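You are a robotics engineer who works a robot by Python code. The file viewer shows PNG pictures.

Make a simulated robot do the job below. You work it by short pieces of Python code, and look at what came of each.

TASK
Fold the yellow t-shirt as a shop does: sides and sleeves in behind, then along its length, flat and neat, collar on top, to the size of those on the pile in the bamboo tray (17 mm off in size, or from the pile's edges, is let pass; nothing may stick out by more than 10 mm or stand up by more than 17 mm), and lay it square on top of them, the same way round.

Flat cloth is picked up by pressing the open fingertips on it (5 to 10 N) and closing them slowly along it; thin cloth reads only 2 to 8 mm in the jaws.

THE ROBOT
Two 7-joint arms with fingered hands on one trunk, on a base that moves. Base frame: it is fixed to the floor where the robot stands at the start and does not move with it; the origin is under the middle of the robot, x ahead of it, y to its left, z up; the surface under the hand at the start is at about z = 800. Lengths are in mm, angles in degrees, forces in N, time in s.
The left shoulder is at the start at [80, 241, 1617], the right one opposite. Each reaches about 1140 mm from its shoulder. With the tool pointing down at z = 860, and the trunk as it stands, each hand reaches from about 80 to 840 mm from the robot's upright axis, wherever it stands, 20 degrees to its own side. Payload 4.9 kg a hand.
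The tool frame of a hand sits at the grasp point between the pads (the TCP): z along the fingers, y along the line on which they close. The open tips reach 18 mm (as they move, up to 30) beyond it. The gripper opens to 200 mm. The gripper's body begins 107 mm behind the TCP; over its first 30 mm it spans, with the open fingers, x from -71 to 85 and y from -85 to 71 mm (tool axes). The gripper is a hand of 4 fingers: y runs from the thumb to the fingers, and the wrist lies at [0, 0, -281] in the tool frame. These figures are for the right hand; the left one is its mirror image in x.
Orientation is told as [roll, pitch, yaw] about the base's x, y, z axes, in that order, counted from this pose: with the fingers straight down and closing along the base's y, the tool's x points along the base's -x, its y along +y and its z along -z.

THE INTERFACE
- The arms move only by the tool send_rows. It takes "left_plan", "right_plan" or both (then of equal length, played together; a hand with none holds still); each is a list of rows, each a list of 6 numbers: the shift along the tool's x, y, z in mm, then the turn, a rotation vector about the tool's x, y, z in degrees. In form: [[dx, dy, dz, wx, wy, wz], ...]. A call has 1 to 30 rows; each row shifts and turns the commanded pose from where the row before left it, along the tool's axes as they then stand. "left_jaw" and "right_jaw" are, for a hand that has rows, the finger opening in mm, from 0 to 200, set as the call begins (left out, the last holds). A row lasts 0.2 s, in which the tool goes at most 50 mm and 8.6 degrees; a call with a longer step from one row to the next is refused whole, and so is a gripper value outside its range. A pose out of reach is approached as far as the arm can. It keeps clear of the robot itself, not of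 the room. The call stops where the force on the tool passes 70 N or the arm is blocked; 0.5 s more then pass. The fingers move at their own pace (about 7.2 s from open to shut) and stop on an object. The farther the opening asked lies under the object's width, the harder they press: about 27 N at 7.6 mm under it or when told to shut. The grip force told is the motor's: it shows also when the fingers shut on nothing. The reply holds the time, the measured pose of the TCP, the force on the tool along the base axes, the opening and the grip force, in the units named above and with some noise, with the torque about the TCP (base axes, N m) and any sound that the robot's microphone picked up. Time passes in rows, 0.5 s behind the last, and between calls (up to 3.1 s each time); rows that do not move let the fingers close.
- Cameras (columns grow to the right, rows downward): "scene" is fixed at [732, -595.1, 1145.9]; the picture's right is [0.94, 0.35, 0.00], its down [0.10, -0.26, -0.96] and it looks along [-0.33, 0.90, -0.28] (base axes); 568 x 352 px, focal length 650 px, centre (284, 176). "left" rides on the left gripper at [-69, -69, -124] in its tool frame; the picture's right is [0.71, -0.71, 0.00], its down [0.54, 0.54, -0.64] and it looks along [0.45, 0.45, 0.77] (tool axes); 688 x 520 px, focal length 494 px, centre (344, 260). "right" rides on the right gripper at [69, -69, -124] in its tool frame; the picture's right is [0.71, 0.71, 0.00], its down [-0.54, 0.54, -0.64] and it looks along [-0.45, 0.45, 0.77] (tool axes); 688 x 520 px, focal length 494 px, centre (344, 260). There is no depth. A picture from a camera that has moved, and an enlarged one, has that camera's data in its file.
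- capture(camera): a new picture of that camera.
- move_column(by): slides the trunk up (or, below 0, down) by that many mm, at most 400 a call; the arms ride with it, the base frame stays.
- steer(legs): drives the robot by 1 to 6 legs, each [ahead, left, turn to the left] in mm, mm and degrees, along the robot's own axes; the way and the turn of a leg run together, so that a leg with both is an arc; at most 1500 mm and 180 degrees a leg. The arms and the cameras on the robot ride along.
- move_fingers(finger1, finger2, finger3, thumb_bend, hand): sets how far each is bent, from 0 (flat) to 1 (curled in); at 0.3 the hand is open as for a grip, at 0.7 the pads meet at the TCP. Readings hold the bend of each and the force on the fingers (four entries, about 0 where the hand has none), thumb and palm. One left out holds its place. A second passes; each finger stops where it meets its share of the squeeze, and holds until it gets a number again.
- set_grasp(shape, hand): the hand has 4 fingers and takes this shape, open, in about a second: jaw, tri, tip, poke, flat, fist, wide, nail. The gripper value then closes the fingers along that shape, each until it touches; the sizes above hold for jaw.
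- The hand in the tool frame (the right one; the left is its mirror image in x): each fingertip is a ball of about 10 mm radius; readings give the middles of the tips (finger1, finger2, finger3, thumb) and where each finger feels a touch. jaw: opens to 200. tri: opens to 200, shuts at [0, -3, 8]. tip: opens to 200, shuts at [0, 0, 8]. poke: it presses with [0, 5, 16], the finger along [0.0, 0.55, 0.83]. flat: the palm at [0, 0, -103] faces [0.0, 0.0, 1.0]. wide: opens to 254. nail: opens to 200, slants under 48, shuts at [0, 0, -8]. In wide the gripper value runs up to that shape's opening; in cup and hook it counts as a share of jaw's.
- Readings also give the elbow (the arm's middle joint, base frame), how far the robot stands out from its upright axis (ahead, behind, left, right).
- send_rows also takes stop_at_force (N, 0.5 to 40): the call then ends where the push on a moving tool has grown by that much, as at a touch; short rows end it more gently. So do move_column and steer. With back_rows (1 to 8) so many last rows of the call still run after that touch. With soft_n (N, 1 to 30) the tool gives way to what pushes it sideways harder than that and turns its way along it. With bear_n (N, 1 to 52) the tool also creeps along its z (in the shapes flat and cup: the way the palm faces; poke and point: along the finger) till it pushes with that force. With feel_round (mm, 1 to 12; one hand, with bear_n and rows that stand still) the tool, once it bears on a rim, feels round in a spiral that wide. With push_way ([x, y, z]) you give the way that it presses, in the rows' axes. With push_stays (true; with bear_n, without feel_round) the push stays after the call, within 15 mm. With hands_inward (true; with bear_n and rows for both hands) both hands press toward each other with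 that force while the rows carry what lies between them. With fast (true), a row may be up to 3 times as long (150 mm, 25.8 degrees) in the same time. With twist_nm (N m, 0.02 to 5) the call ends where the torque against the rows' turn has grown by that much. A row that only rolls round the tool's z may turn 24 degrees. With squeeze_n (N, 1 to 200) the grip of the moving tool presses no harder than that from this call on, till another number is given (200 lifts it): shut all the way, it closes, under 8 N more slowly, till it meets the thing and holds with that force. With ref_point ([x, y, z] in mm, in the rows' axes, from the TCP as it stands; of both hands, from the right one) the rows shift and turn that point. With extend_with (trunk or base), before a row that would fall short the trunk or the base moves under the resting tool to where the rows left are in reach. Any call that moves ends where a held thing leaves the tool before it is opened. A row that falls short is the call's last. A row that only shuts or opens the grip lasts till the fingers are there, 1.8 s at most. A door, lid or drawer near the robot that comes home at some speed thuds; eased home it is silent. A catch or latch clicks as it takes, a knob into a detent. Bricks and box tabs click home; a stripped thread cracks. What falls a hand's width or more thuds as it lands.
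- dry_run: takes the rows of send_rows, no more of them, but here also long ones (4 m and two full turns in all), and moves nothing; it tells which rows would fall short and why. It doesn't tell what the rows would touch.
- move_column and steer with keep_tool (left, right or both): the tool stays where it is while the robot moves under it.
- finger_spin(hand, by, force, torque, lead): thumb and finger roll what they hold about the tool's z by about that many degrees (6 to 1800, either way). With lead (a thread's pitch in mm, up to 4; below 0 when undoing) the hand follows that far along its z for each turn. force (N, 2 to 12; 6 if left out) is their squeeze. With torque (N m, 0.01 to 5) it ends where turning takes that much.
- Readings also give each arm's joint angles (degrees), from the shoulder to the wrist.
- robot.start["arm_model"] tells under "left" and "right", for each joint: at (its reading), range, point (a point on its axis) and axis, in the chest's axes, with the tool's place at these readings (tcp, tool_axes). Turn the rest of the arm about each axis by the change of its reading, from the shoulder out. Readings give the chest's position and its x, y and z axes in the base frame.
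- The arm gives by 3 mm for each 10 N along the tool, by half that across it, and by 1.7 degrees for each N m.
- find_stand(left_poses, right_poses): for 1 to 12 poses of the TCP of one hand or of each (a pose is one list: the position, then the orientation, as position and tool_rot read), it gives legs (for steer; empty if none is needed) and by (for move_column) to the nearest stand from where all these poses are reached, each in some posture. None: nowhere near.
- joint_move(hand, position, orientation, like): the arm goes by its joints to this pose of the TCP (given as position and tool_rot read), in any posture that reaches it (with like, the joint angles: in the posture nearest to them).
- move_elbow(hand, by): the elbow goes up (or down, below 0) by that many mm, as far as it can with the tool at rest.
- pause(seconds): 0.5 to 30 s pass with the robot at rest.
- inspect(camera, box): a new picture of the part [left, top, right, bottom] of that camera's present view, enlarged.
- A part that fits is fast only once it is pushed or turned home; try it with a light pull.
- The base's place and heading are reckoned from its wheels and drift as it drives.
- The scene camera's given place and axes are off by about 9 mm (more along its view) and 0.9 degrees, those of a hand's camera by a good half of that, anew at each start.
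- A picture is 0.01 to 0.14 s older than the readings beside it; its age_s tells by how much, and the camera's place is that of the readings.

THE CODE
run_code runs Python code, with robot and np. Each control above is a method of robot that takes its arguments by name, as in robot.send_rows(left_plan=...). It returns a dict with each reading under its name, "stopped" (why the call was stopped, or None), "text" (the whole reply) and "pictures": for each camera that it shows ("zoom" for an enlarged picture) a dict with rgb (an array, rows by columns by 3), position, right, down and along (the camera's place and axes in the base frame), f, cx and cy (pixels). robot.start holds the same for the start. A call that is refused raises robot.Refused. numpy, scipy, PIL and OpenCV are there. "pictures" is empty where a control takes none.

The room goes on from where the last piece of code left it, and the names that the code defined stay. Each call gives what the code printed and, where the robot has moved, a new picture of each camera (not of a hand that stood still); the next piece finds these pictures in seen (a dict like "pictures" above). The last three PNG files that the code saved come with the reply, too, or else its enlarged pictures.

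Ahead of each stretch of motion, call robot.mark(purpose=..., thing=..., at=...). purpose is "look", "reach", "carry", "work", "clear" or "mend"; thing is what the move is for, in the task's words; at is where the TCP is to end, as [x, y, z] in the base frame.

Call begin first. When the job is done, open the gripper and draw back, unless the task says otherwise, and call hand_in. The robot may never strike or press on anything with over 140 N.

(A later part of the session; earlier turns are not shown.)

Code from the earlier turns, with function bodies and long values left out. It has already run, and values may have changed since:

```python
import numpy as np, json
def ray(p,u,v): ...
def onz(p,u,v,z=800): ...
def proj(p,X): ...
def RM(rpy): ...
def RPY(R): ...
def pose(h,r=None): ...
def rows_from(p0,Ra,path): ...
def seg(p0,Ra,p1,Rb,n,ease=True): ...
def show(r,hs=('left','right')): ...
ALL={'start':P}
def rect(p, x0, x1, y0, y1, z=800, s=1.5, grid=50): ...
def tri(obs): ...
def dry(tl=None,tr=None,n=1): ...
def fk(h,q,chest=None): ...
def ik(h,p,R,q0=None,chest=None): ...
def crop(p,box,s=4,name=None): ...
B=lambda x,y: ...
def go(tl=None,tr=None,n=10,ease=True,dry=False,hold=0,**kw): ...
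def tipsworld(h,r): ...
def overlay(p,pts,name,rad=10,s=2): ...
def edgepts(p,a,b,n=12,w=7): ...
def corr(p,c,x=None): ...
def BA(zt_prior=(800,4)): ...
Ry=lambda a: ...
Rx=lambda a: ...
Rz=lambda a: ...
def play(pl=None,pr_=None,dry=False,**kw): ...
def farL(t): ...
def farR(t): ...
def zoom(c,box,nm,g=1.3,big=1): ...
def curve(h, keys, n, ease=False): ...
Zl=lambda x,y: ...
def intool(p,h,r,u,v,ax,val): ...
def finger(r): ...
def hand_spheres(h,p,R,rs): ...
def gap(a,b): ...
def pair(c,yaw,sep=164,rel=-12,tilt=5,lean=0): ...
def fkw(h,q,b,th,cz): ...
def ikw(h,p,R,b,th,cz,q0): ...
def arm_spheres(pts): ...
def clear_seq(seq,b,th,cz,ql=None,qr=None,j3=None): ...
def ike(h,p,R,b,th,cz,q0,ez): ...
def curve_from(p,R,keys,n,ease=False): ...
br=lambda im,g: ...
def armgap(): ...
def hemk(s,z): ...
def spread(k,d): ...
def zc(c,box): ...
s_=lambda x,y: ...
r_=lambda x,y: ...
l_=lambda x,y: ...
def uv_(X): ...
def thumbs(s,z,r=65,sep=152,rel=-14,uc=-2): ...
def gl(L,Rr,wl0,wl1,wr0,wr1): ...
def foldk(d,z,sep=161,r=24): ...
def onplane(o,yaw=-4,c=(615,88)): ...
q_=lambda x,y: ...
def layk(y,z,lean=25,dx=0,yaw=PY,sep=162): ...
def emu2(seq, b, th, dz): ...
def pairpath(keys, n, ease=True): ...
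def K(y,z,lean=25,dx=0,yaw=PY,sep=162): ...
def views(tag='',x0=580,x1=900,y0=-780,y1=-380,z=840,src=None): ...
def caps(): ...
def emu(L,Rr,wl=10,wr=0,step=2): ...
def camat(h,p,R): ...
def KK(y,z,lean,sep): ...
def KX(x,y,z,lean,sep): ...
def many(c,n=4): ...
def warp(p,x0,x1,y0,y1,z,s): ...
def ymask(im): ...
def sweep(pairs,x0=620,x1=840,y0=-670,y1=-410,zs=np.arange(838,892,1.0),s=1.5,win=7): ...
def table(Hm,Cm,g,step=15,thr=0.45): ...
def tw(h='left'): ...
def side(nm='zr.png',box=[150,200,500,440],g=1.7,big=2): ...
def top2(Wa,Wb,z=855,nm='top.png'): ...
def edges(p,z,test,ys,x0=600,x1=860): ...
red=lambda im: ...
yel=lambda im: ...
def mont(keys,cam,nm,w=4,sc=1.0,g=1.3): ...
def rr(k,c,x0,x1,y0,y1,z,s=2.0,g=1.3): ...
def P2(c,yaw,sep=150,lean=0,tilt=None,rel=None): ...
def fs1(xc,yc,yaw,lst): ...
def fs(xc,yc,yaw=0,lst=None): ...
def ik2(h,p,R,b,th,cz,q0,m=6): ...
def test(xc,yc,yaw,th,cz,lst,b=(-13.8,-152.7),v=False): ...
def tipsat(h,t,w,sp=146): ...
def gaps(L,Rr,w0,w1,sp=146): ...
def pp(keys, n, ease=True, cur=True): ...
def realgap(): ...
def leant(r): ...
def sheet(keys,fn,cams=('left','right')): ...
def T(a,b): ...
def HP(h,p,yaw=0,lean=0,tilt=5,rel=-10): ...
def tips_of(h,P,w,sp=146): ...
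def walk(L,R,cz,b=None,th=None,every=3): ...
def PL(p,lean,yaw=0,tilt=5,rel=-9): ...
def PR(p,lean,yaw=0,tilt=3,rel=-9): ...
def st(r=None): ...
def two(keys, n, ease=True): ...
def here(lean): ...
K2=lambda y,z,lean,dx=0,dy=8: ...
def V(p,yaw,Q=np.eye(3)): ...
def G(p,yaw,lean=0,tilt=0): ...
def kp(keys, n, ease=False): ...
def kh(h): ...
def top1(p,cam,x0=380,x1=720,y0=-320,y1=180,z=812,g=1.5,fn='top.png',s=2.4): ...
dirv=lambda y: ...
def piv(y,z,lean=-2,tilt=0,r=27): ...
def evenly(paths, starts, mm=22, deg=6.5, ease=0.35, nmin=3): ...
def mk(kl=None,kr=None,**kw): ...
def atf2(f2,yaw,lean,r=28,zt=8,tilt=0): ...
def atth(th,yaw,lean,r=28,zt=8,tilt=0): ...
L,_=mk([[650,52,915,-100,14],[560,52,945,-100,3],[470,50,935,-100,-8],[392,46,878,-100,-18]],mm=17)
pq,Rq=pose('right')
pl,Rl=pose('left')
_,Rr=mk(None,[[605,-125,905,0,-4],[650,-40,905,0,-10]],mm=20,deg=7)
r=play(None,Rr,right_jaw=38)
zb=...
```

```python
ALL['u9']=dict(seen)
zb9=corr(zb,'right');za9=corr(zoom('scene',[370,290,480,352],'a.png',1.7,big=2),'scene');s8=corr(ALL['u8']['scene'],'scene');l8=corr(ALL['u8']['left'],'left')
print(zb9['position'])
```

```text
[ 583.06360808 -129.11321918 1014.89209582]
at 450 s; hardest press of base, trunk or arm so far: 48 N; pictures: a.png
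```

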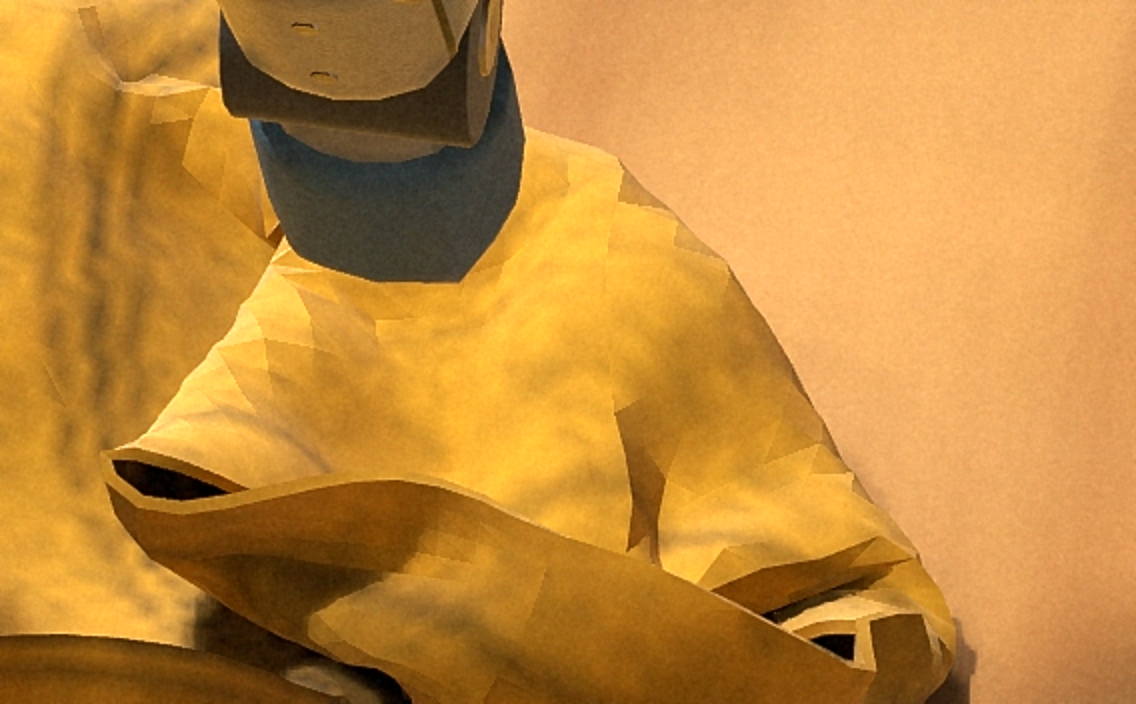

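```python
def curve3(pa,ptsa,ka,pb,ptsb,kb):
    # for each point of a, the best match on the polyline in b
    B=np.array(ptsb,float);t=np.linspace(0,len(B)-1,200);Bq=np.c_[np.interp(t,np.arange(len(B)),B[:,0]),np.interp(t,np.arange(len(B)),B[:,1])]
    for u,v in ptsa:
        rs=[tri([(pa,u/ka,v/ka),(pb,q[0]/kb,q[1]/kb)]) for q in Bq];i=int(np.argmin([x[1][0] for x in rs]));print((u,v),Bq[i].round(),rs[i])
print(tri([(zb9,812/1.7,150/1.7),(za9,105/2,455/2)]),tri([(zb9,513/1.7,378/1.7),(za9,868/2,675/2)]))
curve3(zb9,[(770,152),(735,205),(705,270),(670,315),(600,345)],1.7,za9,[(105,470),(135,503),(190,508),(300,483),(400,476),(480,500),(660,568),(868,675)],2)
for z in (820,830,840,850): print(z,[onz(zb9,u/1.7,v/1.7,z)[:2].round().tolist() for u,v in [(812,150),(770,152),(735,205),(705,270),(670,315),(600,345),(513,378),(850,300),(930,400)]])
```

```text
(array([615.1, -10.9, 826.4]), [1.0, 1.0]) (array([685.2,  -3.7, 809.5]), [4.0, 4.0])
(770, 152) [117. 483.] (array([618.4, -16.7, 827.4]), [0.0, 0.0])
(735, 205) [225. 500.] (array([628.1, -12.4, 825. ]), [0.0, 0.0])
(705, 270) [338. 480.] (array([638.2,  -8.2, 826.7]), [0.0, 0.0])
(670, 315) [440. 488.] (array([647.6,  -5.8, 826.3]), [0.0, 0.0])
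(600, 345) [549. 526.] (array([658.7, -10.8, 826.9]), [0.1, 0.1])
820 [[615.0, -8.0], [620.0, -12.0], [629.0, -9.0], [640.0, -4.0], [650.0, -2.0], [662.0, -6.0], [676.0, -13.0], [628.0, 20.0], [630.0, 49.0]]
830 [[614.0, -14.0], [618.0, -18.0], [627.0, -15.0], [637.0, -10.0], [646.0, -8.0], [658.0, -13.0], [671.0, -19.0], [625.0, 12.0], [628.0, 40.0]]
840 [[612.0, -20.0], [616.0, -24.0], [625.0, -22.0], [634.0, -17.0], [643.0, -15.0], [654.0, -19.0], [667.0, -25.0], [623.0, 4.0], [626.0, 31.0]]
850 [[610.0, -26.0], [614.0, -30.0], [622.0, -28.0], [631.0, -23.0], [639.0, -21.0], [650.0, -25.0], [662.0, -31.0], [621.0, -3.0], [623.0, 21.0]]
at 450 s; hardest press of base, trunk or arm so far: 48 N; pictures: none, as the robot has not moved
```

```python
_,Rr=mk(None,[atth([641,-42,850],14,-22,27,8,3),atth([640,-29,820],20,-30,27,8,5)],mm=13,deg=6);print(len(Rr))
pl,Rl=pose('left')
print([round(gap(hand_spheres('left',pl,Rl,[116,10]*2),hand_spheres('right',*y,[146,27]*2))) for y in Rr]);walk([(pl,Rl)]*len(Rr),Rr,1361,every=6)
r=play(None,Rr,right_jaw=34)
if r:
    st();realgap();print(tw('right'));zb=zoom('right',[170,60,510,316],'b.png',1.7,big=1.5)
```

```text
6
[87, 92, 99, 102, 104, 107]
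0 l e0 elb[382, 468, 1129] q[41, 61, -119, 140, 33, -97, 93] r e0 elb[475, -436, 1332] q[31, 88, -113, 98, 92, -57, -28] 274
5 l e0 elb[382, 468, 1129] q[41, 61, -119, 140, 33, -97, 93] r e0 elb[453, -432, 1223] q[33, 73, -107, 83, 106, -61, -68] 297
t 451.6 stopped None
left pos [392.4, 45.6, 877.5] rot [17.7, 0.0, -99.7] F [0.8, -2.1, -0.7] w 0.0 gf 14.7 ff [0.0, 0.0, 0.1, 0.1, 0.0, 0.0] 
   tips [[-116.7, 0.3, 6.3], [0.6, 10.0, 13.0], [115.9, 0.0, 6.7], [-0.6, -7.8, 12.0]] q [40.9, 61.1, -119.2, 141.0, 32.1, -97.6, 93.4]
right pos [634.5, -10.6, 840.5] rot [30.1, 4.4, 22.5] F [-3.1, -0.5, 2.6] w 33.6 gf 0.1 ff [0.1, 0.0, 0.0, 0.0, 0.0, 0.0] 
   tips [[145.2, 0.2, -13.6], [-0.3, 26.0, 8.8], [-145.6, 0.4, -13.3], [-0.3, -27.3, 8.5]] q [32.7, 74.5, -108.2, 84.1, 106.8, -60.2, -68.0]
elbows [382.0, 467.0, 1129.0] [455.0, -434.0, 1230.0] chest [-2.2, 1.9, 1362.6] base [-8.4, 2.2, 0.3] []
Larm 327 Rarm 299 hands 108 fk err [4, 6]
[[504.1 -71.8 863.5]
 [624.9  14.5 845.9]
 [771.9  39.5 841. ]
 [640.7 -29.  819.5]]
at 452 s; hardest press of base, trunk or arm so far: 48 N; pictures: scene, right, b.png
```

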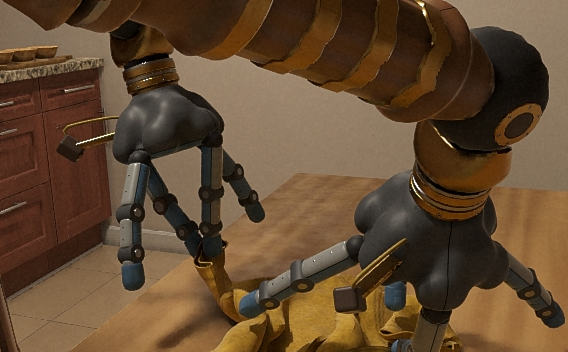

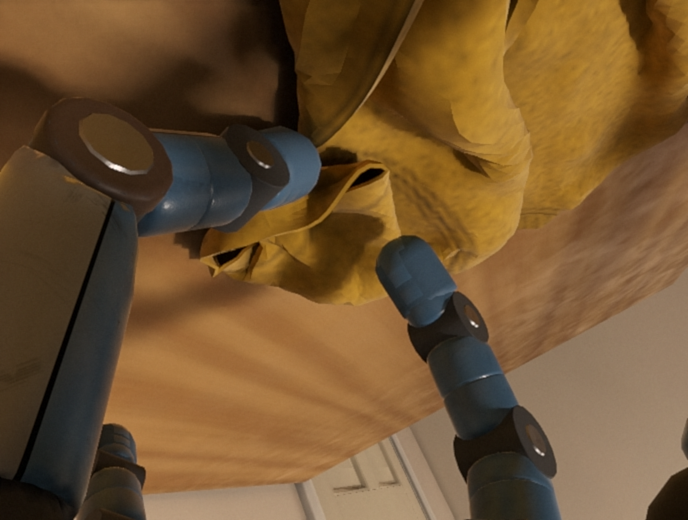

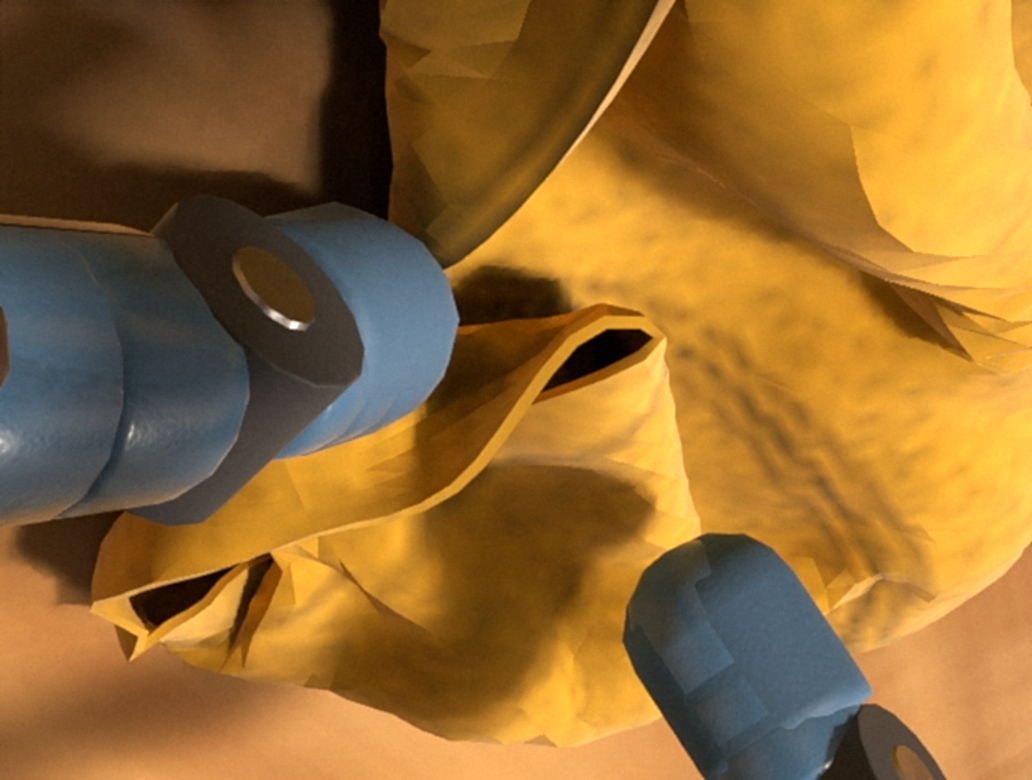

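```python
robot.mark(purpose='work',thing='pinch the far cuff of the yellow t-shirt',at=[635,-10,828])
Rr=kp([kh('right'),atth([639,-25,816.5],20,-22,20,8,4),atth([636,-15,815.5],20,-19,10,11,4)],6)
r=play(None,Rr+[Rr[-1]]*4,right_jaw=0,squeeze_n=15);print(tw('right'))
zb=zoom('right',[170,60,510,316],'b.png',1.7,big=1.5)
```

```text
t 454.2 stopped None
left pos [392.4, 45.9, 877.3] rot [17.7, 0.0, -99.7] F [1.1, -2.0, -0.7] w 0.0 gf 14.6 ff [0.0, 0.1, 0.1, 0.0, 0.0, 0.0] 
   tips [[-116.7, 0.3, 6.3], [0.6, 10.0, 13.0], [115.9, 0.0, 6.7], [-0.6, -7.8, 12.0]] q [40.9, 61.1, -119.1, 141.1, 32.2, -97.6, 93.4]
right pos [634.5, -8.9, 828.8] rot [19.2, 3.9, 21.3] F [-2.9, -1.7, -0.5] w 0.0 gf 15.0 ff [0.1, 0.1, 0.0, 0.0, 0.1, 0.0] 
   tips [[129.3, -0.5, 0.0], [1.3, 5.4, 11.1], [-128.8, -0.4, -1.4], [-0.7, -10.6, 11.3]] q [28.1, 79.6, -113.0, 87.4, 99.2, -57.9, -55.9]
[[514.5 -56.2 837.4]
 [629.6  -1.4 820.2]
 [754.6  37.  821.2]
 [636.5 -14.9 814.6]]
at 454 s; hardest press of base, trunk or arm so far: 48 N; pictures: scene, right, b.png
```

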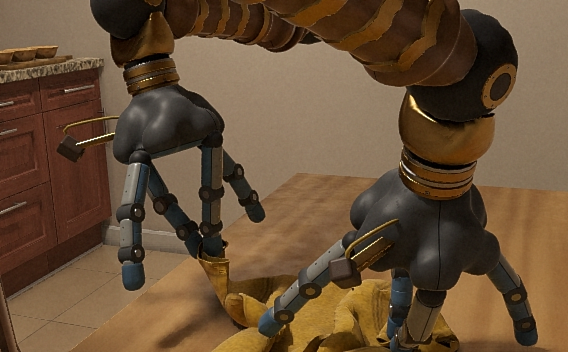

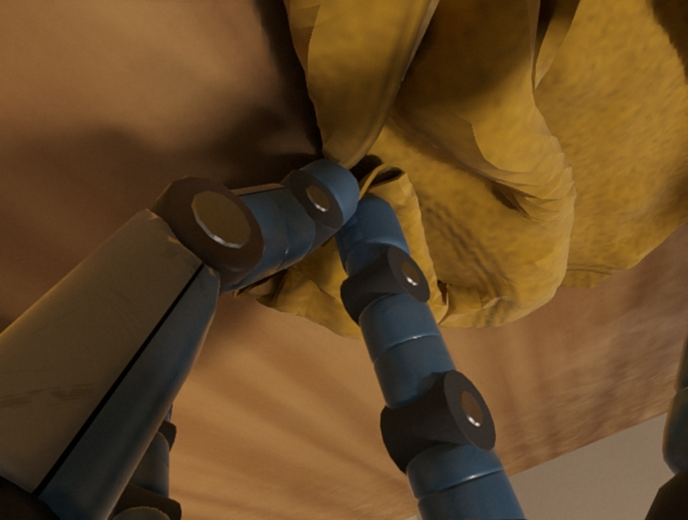

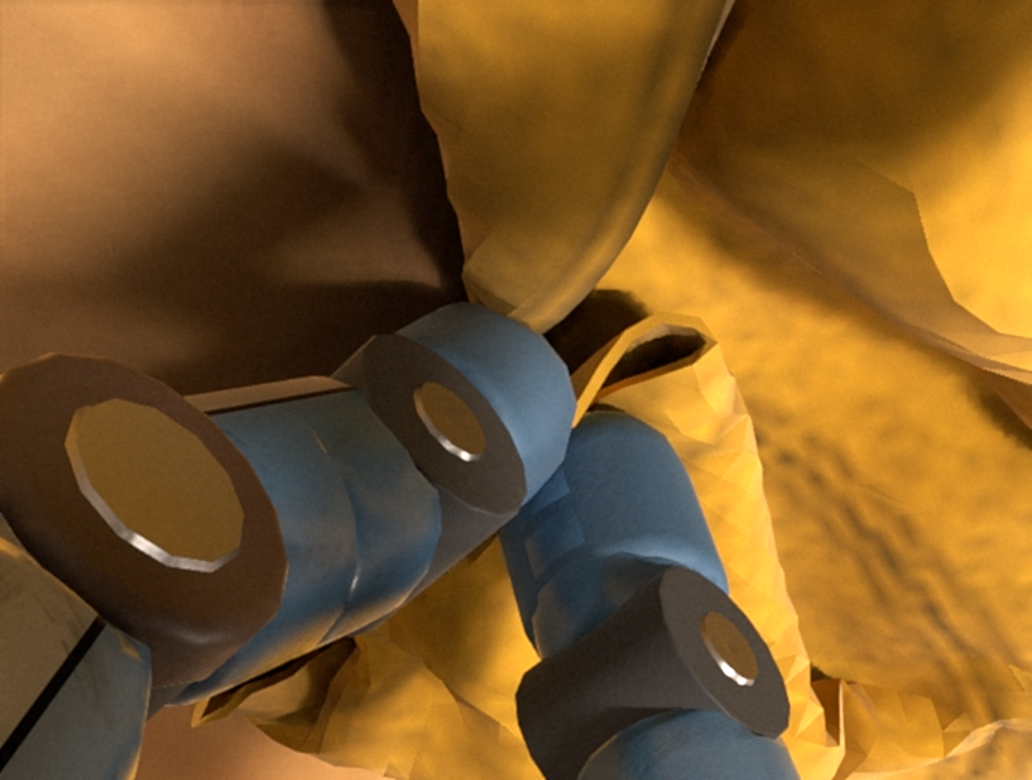

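```python
robot.mark(purpose='work',thing='spread the sleeves of the yellow t-shirt',at=[770,10,925])
L,Rr=mk([[390,42,890,-98,-15],[386,35,905,-95,-12],[380,25,918,-92,-9],[372,15,925,-90,-6]],
        [[640,-8,870,5,-12,2],[675,-3,905,-30,-4,0],[720,3,920,-65,3,0],[765,10,925,-90,6,0]],mm=16,deg=6.5);print(len(L))
print([round(gap(hand_spheres('left',*x,[116,10]*2),hand_spheres('right',*y,[130,10]*2))) for x,y in zip(L,Rr)]);walk(L,Rr,1361,every=6)
r=play(L,Rr)
if r:
    st();za=zoom('scene',[150,150,568,352],'a.png',1.6,big=2)
```

```text
18
[117, 105, 94, 85, 80, 82, 90, 103, 122, 135, 142, 154, 170, 188, 206, 225, 244, 261]
0 l e0 elb[382, 467, 1128] q[41, 61, -118, 140, 34, -98, 93] r e0 elb[480, -407, 1276] q[28, 81, -113, 89, 98, -58, -52] 263
6 l e0 elb[388, 451, 1121] q[39, 59, -112, 140, 41, -102, 95] r e0 elb[499, -379, 1349] q[23, 90, -115, 95, 89, -59, 0] 240
12 l e0 elb[393, 431, 1112] q[36, 57, -106, 139, 47, -106, 98] r e0 elb[515, -314, 1356] q[15, 91, -114, 79, 98, -69, 34] 255
17 l e0 elb[396, 414, 1103] q[34, 56, -102, 138, 52, -108, 101] r e0 elb[520, -271, 1338] q[9, 89, -112, 62, 105, -74, 50] 218
t 459.4 stopped None
left pos [372.0, 15.0, 925.0] rot [6.2, -0.3, -90.3] F [1.0, -0.7, -0.8] w 0.0 gf 14.8 ff [0.0, 0.1, 0.0, 0.1, 0.1, 0.0] 
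   tips [[-116.7, 0.3, 6.3], [0.6, 10.0, 13.0], [115.9, 0.0, 6.7], [-0.6, -7.8, 12.0]] q [30.5, 66.5, -106.7, 138.6, 56.0, -99.0, 108.4]
right pos [764.7, 10.7, 925.5] rot [-5.8, -0.2, -90.0] F [-4.3, -0.6, 0.3] w 0.0 gf 14.6 ff [0.1, 0.0, 0.0, 0.0, 0.1, 0.0] 
   tips [[115.4, -0.2, 5.9], [4.1, 3.6, 10.3], [-116.2, 0.2, 6.7], [0.2, -11.0, 11.1]] q [10.0, 89.3, -111.7, 64.3, 103.7, -73.8, 51.7]
elbows [439.0, 416.0, 1173.0] [520.0, -276.0, 1342.0] chest [-1.6, 2.7, 1362.5] base [-8.4, 2.2, 0.3] []
at 460 s; hardest press of base, trunk or arm so far: 48 N; pictures: scene, right, left, a.png
```

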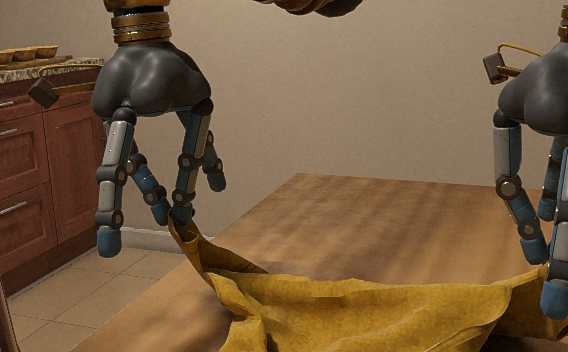

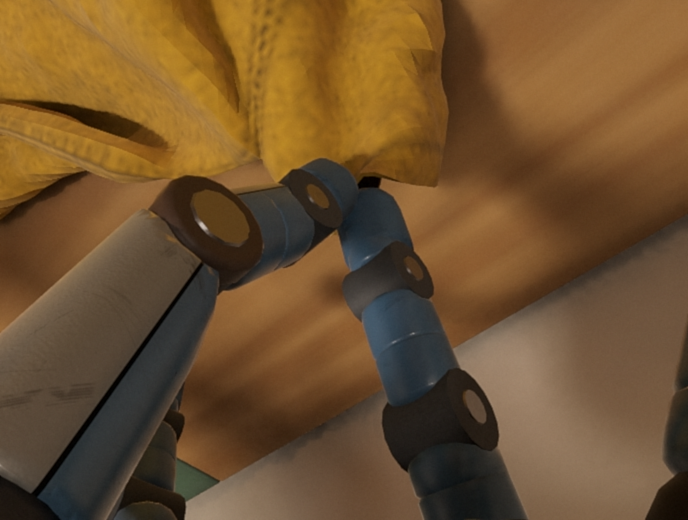

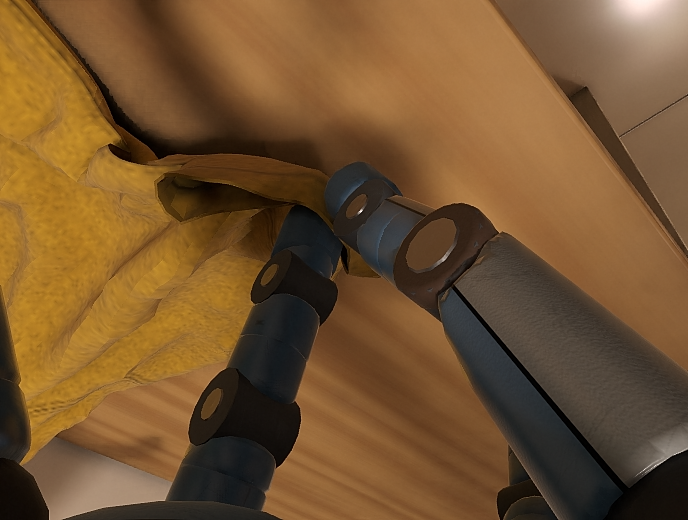

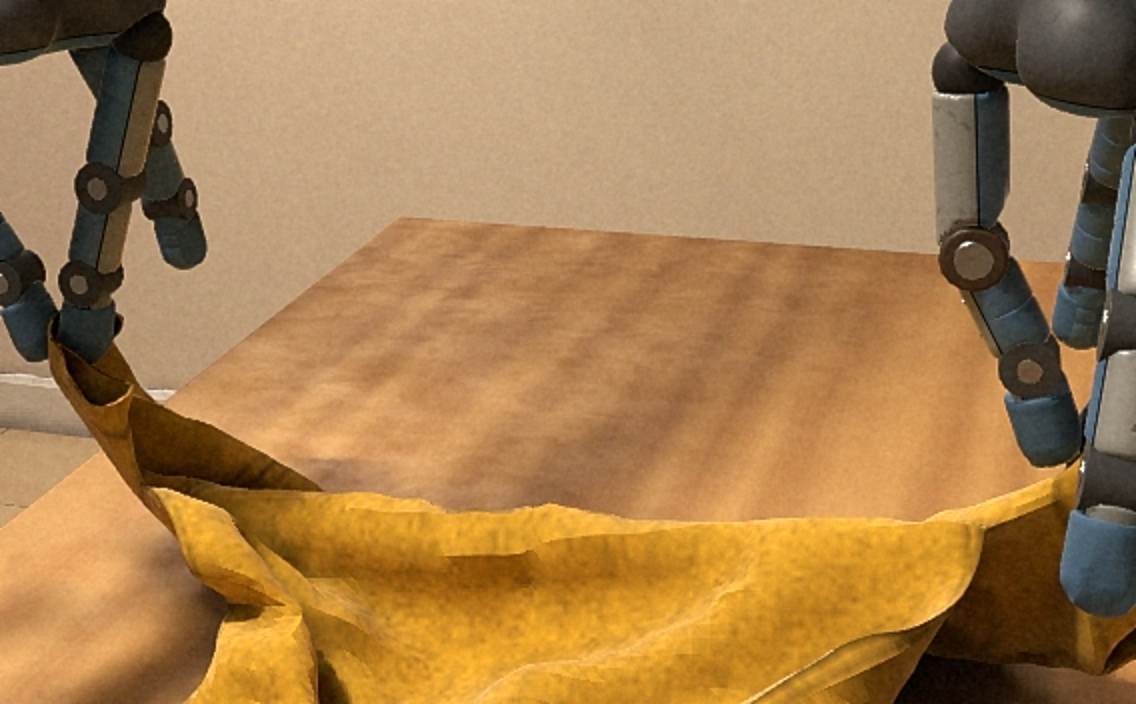

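```python
za=corr(zoom('scene',[448,240,568,352],'a.png',2.1,big=2),'scene');zb=corr(zoom('right',[150,0,490,256],'b.png',1.7,big=1.6),'right')
print(za['position'],zb['position'],tw('right'))
for z in (820,850,880,905): print(z,[onz(zb,u*688/340,v*688/340,z)[:2].round().tolist() for u,v in [(437-150,185),(445-150,100),(440-150,0),(260-150,160),(262-150,20),(370-150,180)]])
```

```text
[ 730.94918984 -594.71760571 1148.50847711] [ 710.59750786   78.0320393  1054.42884989] [[ 763.9  126.1  919.2]
 [ 767.2   14.8  914.9]
 [ 764.2 -105.5  919.2]
 [ 752.6   10.9  915.6]]
820 [[816.0, 13.0], [784.0, 44.0], [749.0, 69.0], [743.0, -45.0], [701.0, 8.0], [790.0, -10.0]]
850 [[803.0, 22.0], [775.0, 48.0], [744.0, 70.0], [739.0, -29.0], [702.0, 17.0], [780.0, 1.0]]
880 [[789.0, 30.0], [765.0, 53.0], [739.0, 71.0], [735.0, -13.0], [704.0, 26.0], [770.0, 12.0]]
905 [[778.0, 37.0], [757.0, 56.0], [735.0, 72.0], [731.0, -0.0], [705.0, 33.0], [761.0, 22.0]]
at 460 s; hardest press of base, trunk or arm so far: 48 N; pictures: a.png, b.png
```

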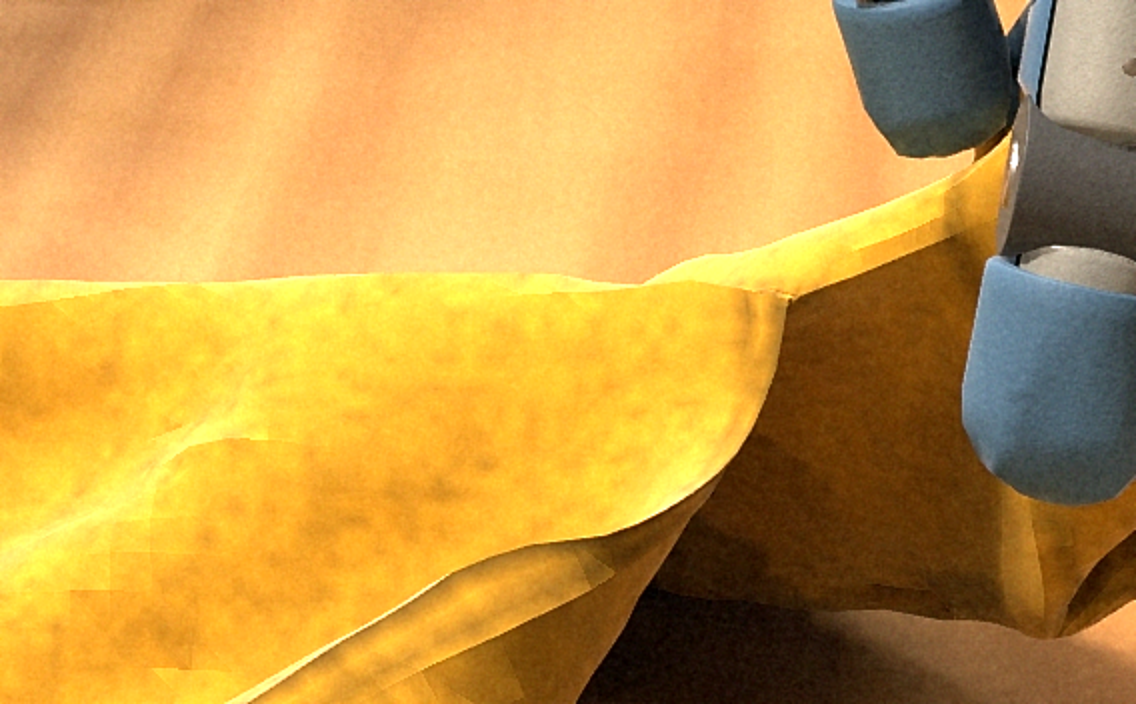

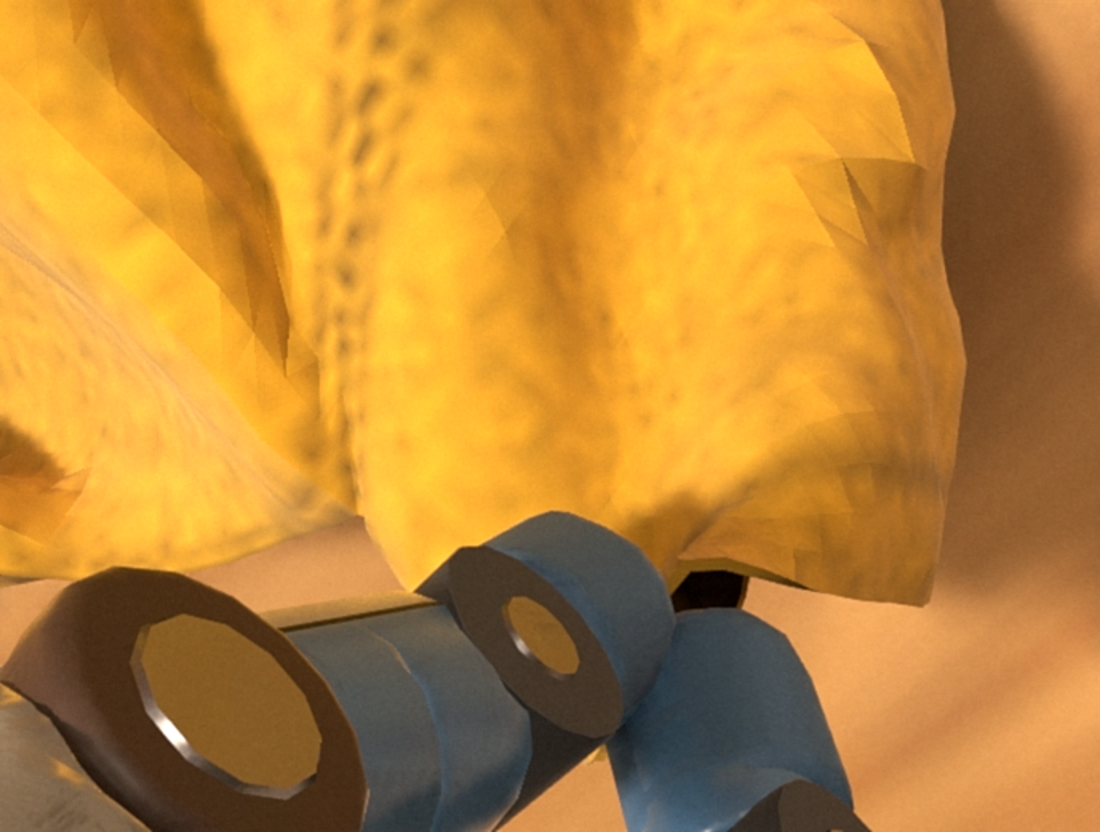

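```python
L,Rr=mk([[370,-15,975,-92,-5,-6],[368,-55,1020,-94,-4,-12],[366,-90,1050,-96,-4,-18]],
        [[772,-45,962,-50,-8,0],[778,-100,998,-12,-22,0],[783,-150,1022,20,-32,0]],mm=16,deg=6.5);print(len(L))
walk(L,Rr,1362,every=3)
print([round(np.linalg.norm(a[0]-b[0])) for a,b in zip(L,Rr)])
play(L,Rr,dry=True)
```

```text
18
0 l e0 elb[439, 419, 1176] q[31, 67, -106, 138, 57, -98, 107] r e0 elb[519, -280, 1344] q[11, 89, -112, 65, 103, -73, 48] 223
3 l e0 elb[442, 417, 1180] q[30, 67, -103, 139, 59, -98, 107] r e0 elb[514, -322, 1363] q[16, 92, -112, 74, 98, -69, 36] 240
6 l e0 elb[446, 412, 1184] q[30, 67, -99, 140, 62, -97, 106] r e0 elb[498, -380, 1376] q[24, 93, -110, 83, 94, -62, 18] 257
9 l e0 elb[452, 401, 1188] q[28, 67, -94, 140, 65, -97, 105] r e0 elb[472, -443, 1365] q[33, 92, -106, 87, 95, -58, -9] 255
12 l e0 elb[458, 390, 1190] q[26, 67, -91, 139, 67, -95, 105] r e0 elb[450, -479, 1331] q[38, 87, -100, 83, 104, -62, -42] 231
15 l e0 elb[461, 382, 1191] q[25, 67, -88, 139, 68, -94, 104] r e0 elb[449, -476, 1306] q[38, 83, -94, 73, 112, -73, -70] 207
17 l e0 elb[462, 379, 1189] q[25, 67, -87, 139, 68, -93, 103] r e0 elb[458, -460, 1300] q[36, 82, -92, 65, 115, -81, -84] 192
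[394, 395, 397, 398, 400, 402, 404, 405, 407, 409, 411, 412, 414, 416, 418, 419, 421, 422]
every row is in reach
left fingertips at the last pose, as now bent (base frame): [[353.0, -203.0, 1079.0], [377.0, -96.0, 1038.0], [380.0, 16.0, 1008.0], [359.0, -94.0, 1038.0]]
right fingertips at the last pose, as now bent (base frame): [[674.0, -187.0, 1017.0], [776.0, -144.0, 1015.0], [891.0, -108.0, 1017.0], [784.0, -154.0, 1007.0]]
at 460 s; hardest press of base, trunk or arm so far: 48 N; pictures: scene
```

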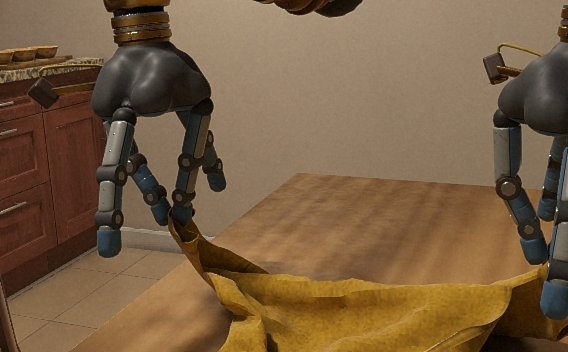

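```python
robot.mark(purpose='work',thing='let the yellow t-shirt hang out by its sleeves',at=[778,-150,1020])
L,Rr=mk([[370,-15,975,-92,-5,-6],[369,-55,1020,-94,-4,-12],[367,-90,1050,-96,-4,-18]],
        [[770,-45,960,-50,-8,0],[774,-100,995,-12,-22,0],[778,-150,1020,20,-32,0]],mm=16,deg=6.5)
r=play(L,Rr)
if r: st()
```

```text
t 464.1 stopped None
left pos [368.6, -91.4, 1049.3] rot [4.0, -17.8, -96.9] F [1.7, -2.6, -0.3] w 0.0 gf 15.0 ff [0.0, 0.0, 0.0, 0.1, 0.1, 0.0] 
   tips [[-116.7, 0.3, 6.3], [0.6, 10.0, 13.0], [115.9, 0.0, 6.7], [-0.6, -7.8, 12.0]] q [24.1, 66.9, -86.7, 139.4, 68.1, -93.3, 104.1]
right pos [778.3, -151.0, 1019.8] rot [32.4, 0.1, 20.1] F [-2.7, -0.5, 1.8] w 0.0 gf 15.0 ff [0.1, 0.0, 0.1, 0.0, 0.0, 0.0] 
   tips [[115.4, -0.2, 5.9], [10.6, 1.1, 8.3], [-116.2, 0.2, 6.7], [-0.6, -7.3, 9.5]] q [37.1, 82.5, -92.4, 68.0, 116.0, -79.5, -83.0]
elbows [463.0, 376.0, 1189.0] [452.0, -471.0, 1302.0] chest [-1.3, 1.1, 1362.6] base [-8.4, 2.2, 0.3] []
at 464 s; hardest press of base, trunk or arm so far: 48 N; pictures: scene, right, left
```

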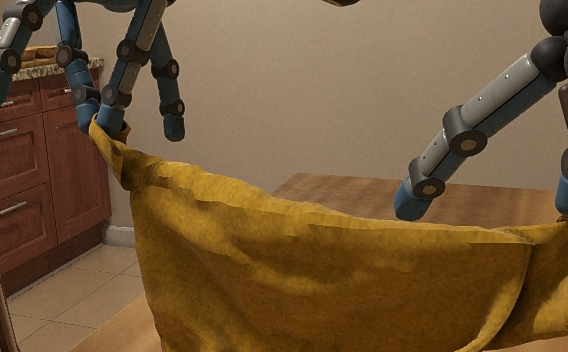

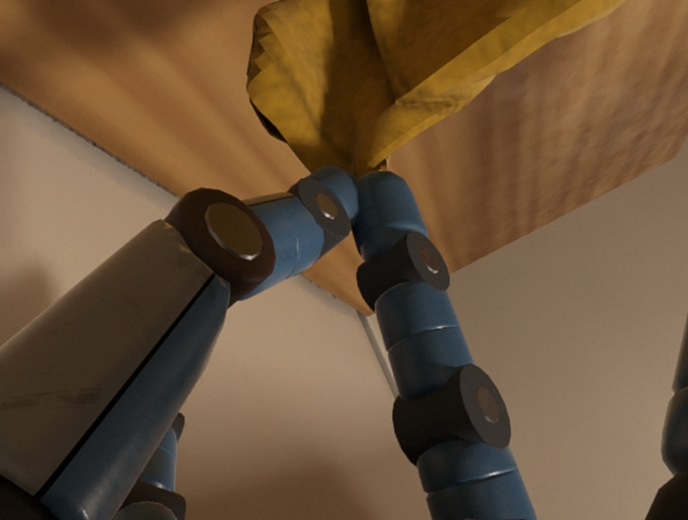

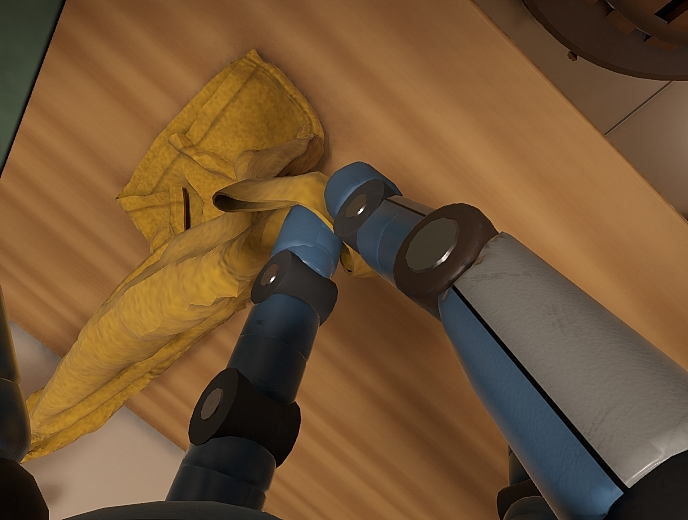

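```python
ALL['u10']=dict(seen)
zoom('left',[90,30,370,242],'a.png',1.5,big=1.6)
l10=corr(seen['left'],'left');print([onz(l10,*p,804).round().tolist() for p in [(255,50),(120,197),(150,240),(322,125)]])
L,Rr=mk([[370,-115,1100,-96,-4,-28],[370,-135,1145,-96,-4,-38]],
        [[778,-170,1070,16,-47,0],[780,-190,1115,12,-62,0]],mm=16,deg=6.5);print(len(L))
walk(L,Rr,1362,every=2)
print([round(np.linalg.norm(a[0]-b[0])) for a,b in zip(L,Rr)], 'right wrist',(Rr[-1][0]+Rr[-1][1]@[0,0,-281]).round(),'left wrist',(L[-1][0]+L[-1][1]@[0,0,-281]).round())
H=hand_spheres('right',*Rr[-1],[116,10]*2);print('max z',(H[:,2]+H[:,3]).max().round(),'max x',(H[:,0]+H[:,3]).max().round())
play(L,Rr,dry=True)
```

```text
[[439.0, -211.0, 804.0], [647.0, -241.0, 804.0], [665.0, -194.0, 804.0], [446.0, -136.0, 804.0]]
7
0 l e0 elb[461, 380, 1188] q[25, 66, -85, 139, 69, -92, 103] r e0 elb[452, -470, 1297] q[37, 81, -91, 65, 118, -81, -85] 187
2 l e0 elb[457, 386, 1184] q[26, 66, -82, 140, 70, -89, 101] r e0 elb[442, -482, 1286] q[39, 80, -88, 63, 123, -83, -86] 159
4 l e0 elb[451, 392, 1176] q[27, 64, -78, 141, 71, -86, 100] r e0 elb[431, -493, 1271] q[41, 77, -84, 60, 129, -86, -88] 128
6 l e1 elb[446, 396, 1169] q[28, 63, -76, 141, 72, -82, 98] r e0 elb[422, -499, 1256] q[42, 75, -80, 58, 134, -88, -88] 113
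[414, 414, 413, 413, 413, 414, 415] right wrist [ 832. -433. 1247.] left wrist [ 373.   39. 1366.]
max z 1285.0 max x 906.0
every row is in reach
left fingertips at the last pose, as now bent (base frame): [[354.0, -229.0, 1211.0], [379.0, -144.0, 1135.0], [384.0, -49.0, 1068.0], [361.0, -141.0, 1135.0]]
right fingertips at the last pose, as now bent (base frame): [[666.0, -208.0, 1112.0], [767.0, -183.0, 1112.0], [892.0, -161.0, 1113.0], [778.0, -184.0, 1104.0]]
at 465 s; hardest press of base, trunk or arm so far: 48 N; pictures: scene, a.png
```

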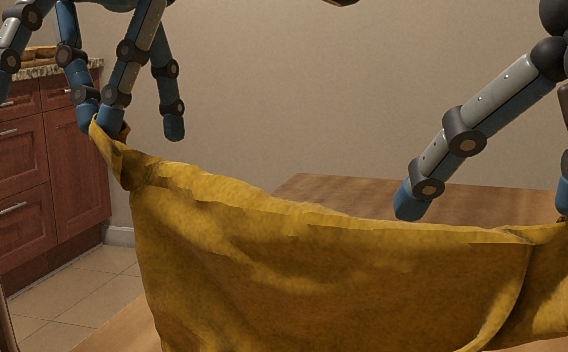

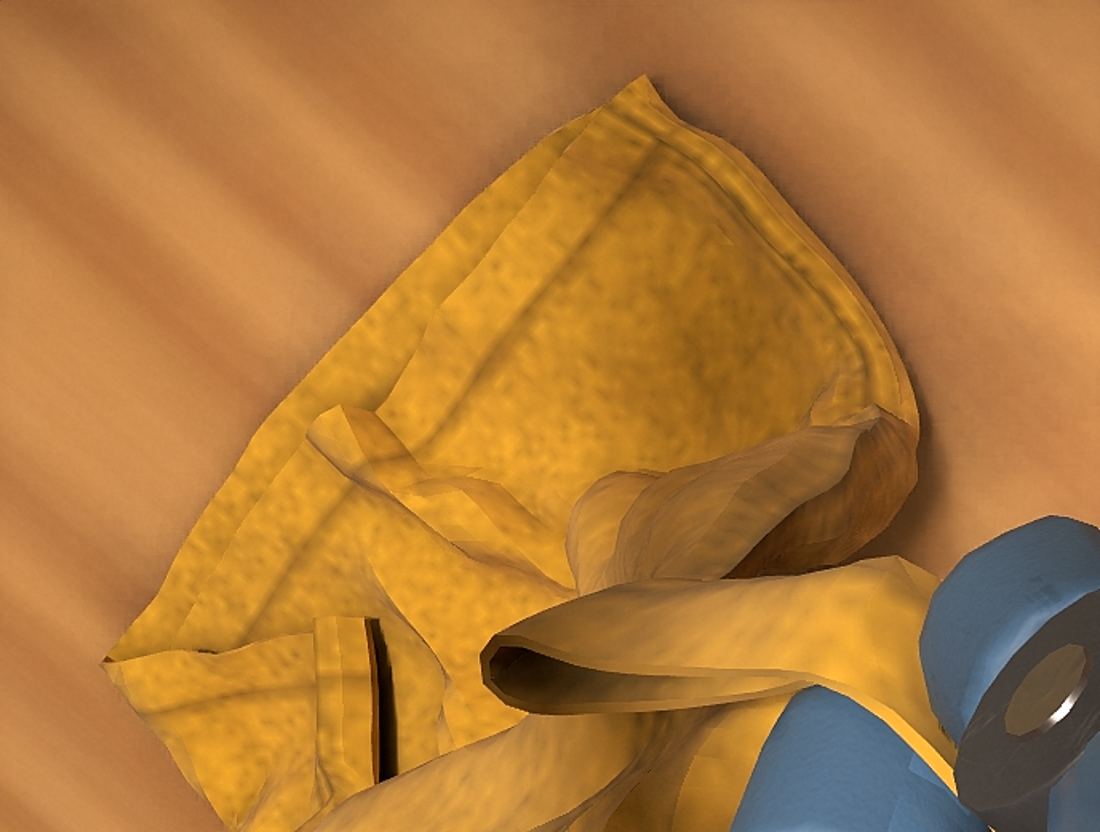

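```python
robot.mark(purpose='work',thing='let the yellow t-shirt hang out by its sleeves',at=[782,-190,1122])
L,Rr=mk([[370,-115,1100,-96,-4,-28],[370,-135,1148,-96,-4,-39]],
        [[779,-170,1073,16,-48,0],[783,-190,1122,12,-63,0]],mm=16,deg=6.5)
r=play(L+[L[-1]]*2,Rr+[Rr[-1]]*2)
if r: st()
```

```text
t 468.0 stopped None
left pos [369.0, -134.5, 1147.7] rot [4.9, -38.5, -99.4] F [2.8, -3.2, -0.1] w 0.0 gf 15.3 ff [0.0, 0.1, 0.1, 0.0, 0.0, 0.1] 
   tips [[-116.7, 0.3, 6.3], [0.6, 10.0, 13.0], [115.9, 0.0, 6.7], [-0.6, -7.8, 12.0]] q [27.7, 62.5, -75.3, 142.3, 71.9, -82.8, 98.7]
right pos [782.3, -189.2, 1122.5] rot [62.8, -0.1, 12.0] F [-2.9, -0.1, 2.0] w 0.0 gf 2.9 ff [0.1, 0.1, 0.0, 0.1, 0.0, 0.0] 
   tips [[134.9, -0.1, -4.7], [5.7, 8.6, 8.2], [-133.3, -0.2, -3.4], [0.4, -7.0, 7.7]] q [43.1, 75.8, -80.2, 59.8, 135.4, -87.2, -87.7]
elbows [444.0, 396.0, 1165.0] [419.0, -505.0, 1260.0] chest [-1.7, 0.6, 1362.5] base [-8.4, 2.2, 0.3] []
at 468 s; hardest press of base, trunk or arm so far: 48 N; pictures: scene, right, left
```

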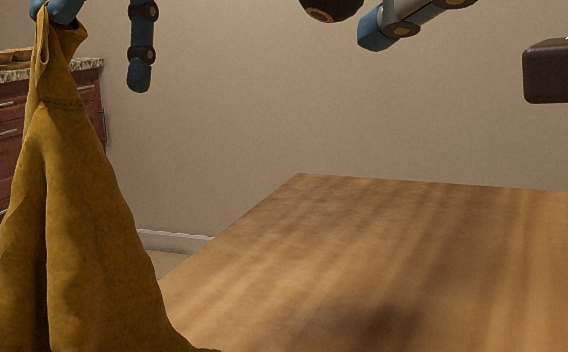

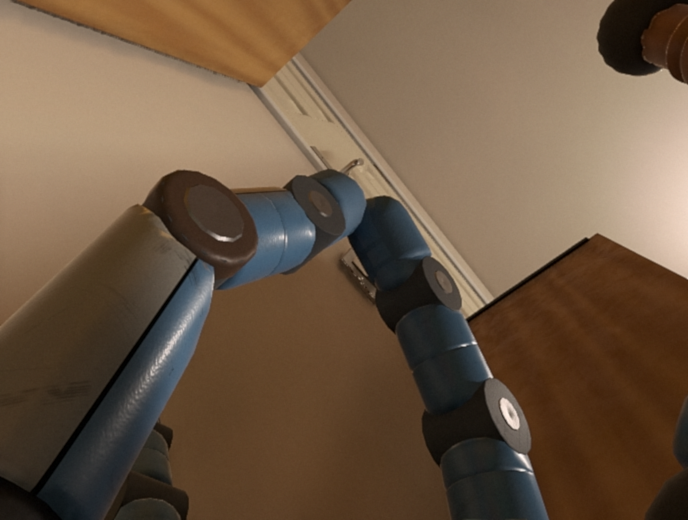

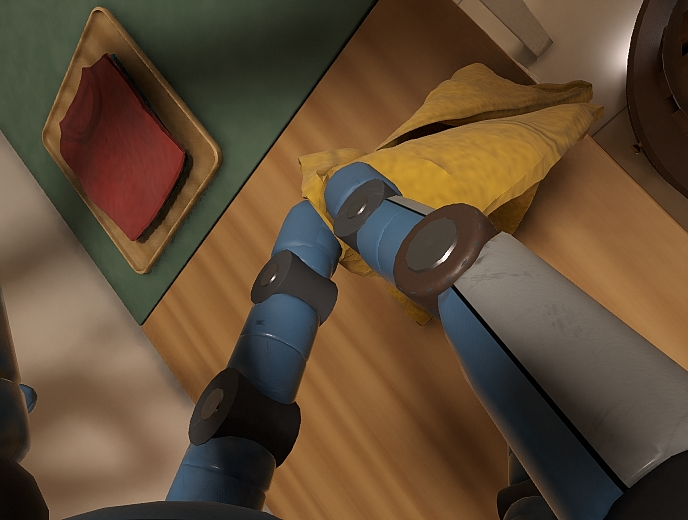

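```python
ALL['u11']=dict(seen)
r11=corr(seen['right'],'right');l11=corr(seen['left'],'left')
for z in (1400,): print([onz(r11,*p,z).round().tolist() for p in [(597,235),(470,320),(688,275)]])
print([onz(l11,*p,805).round().tolist() for p in [(305,160),(302,190),(425,322),(345,262),(478,65),(590,85),(600,110),(520,225)]])
zoom('left',[280,40,620,340],'a.png',1.5,big=1.7)
top1(seen['left'],'left',x0=260,x1=640,y0=-340,y1=60,z=805,g=1.4,s=2.4)
```

```text
[[619.0, 561.0, 1400.0], [883.0, 569.0, 1400.0], [614.0, 254.0, 1400.0]]
[[529.0, -315.0, 805.0], [556.0, -294.0, 805.0], [543.0, -91.0, 805.0], [572.0, -198.0, 805.0], [333.0, -241.0, 805.0], [283.0, -158.0, 805.0], [290.0, -137.0, 805.0], [401.0, -106.0, 805.0]]
at 468 s; hardest press of base, trunk or arm so far: 48 N; pictures: a.png, top.png
```

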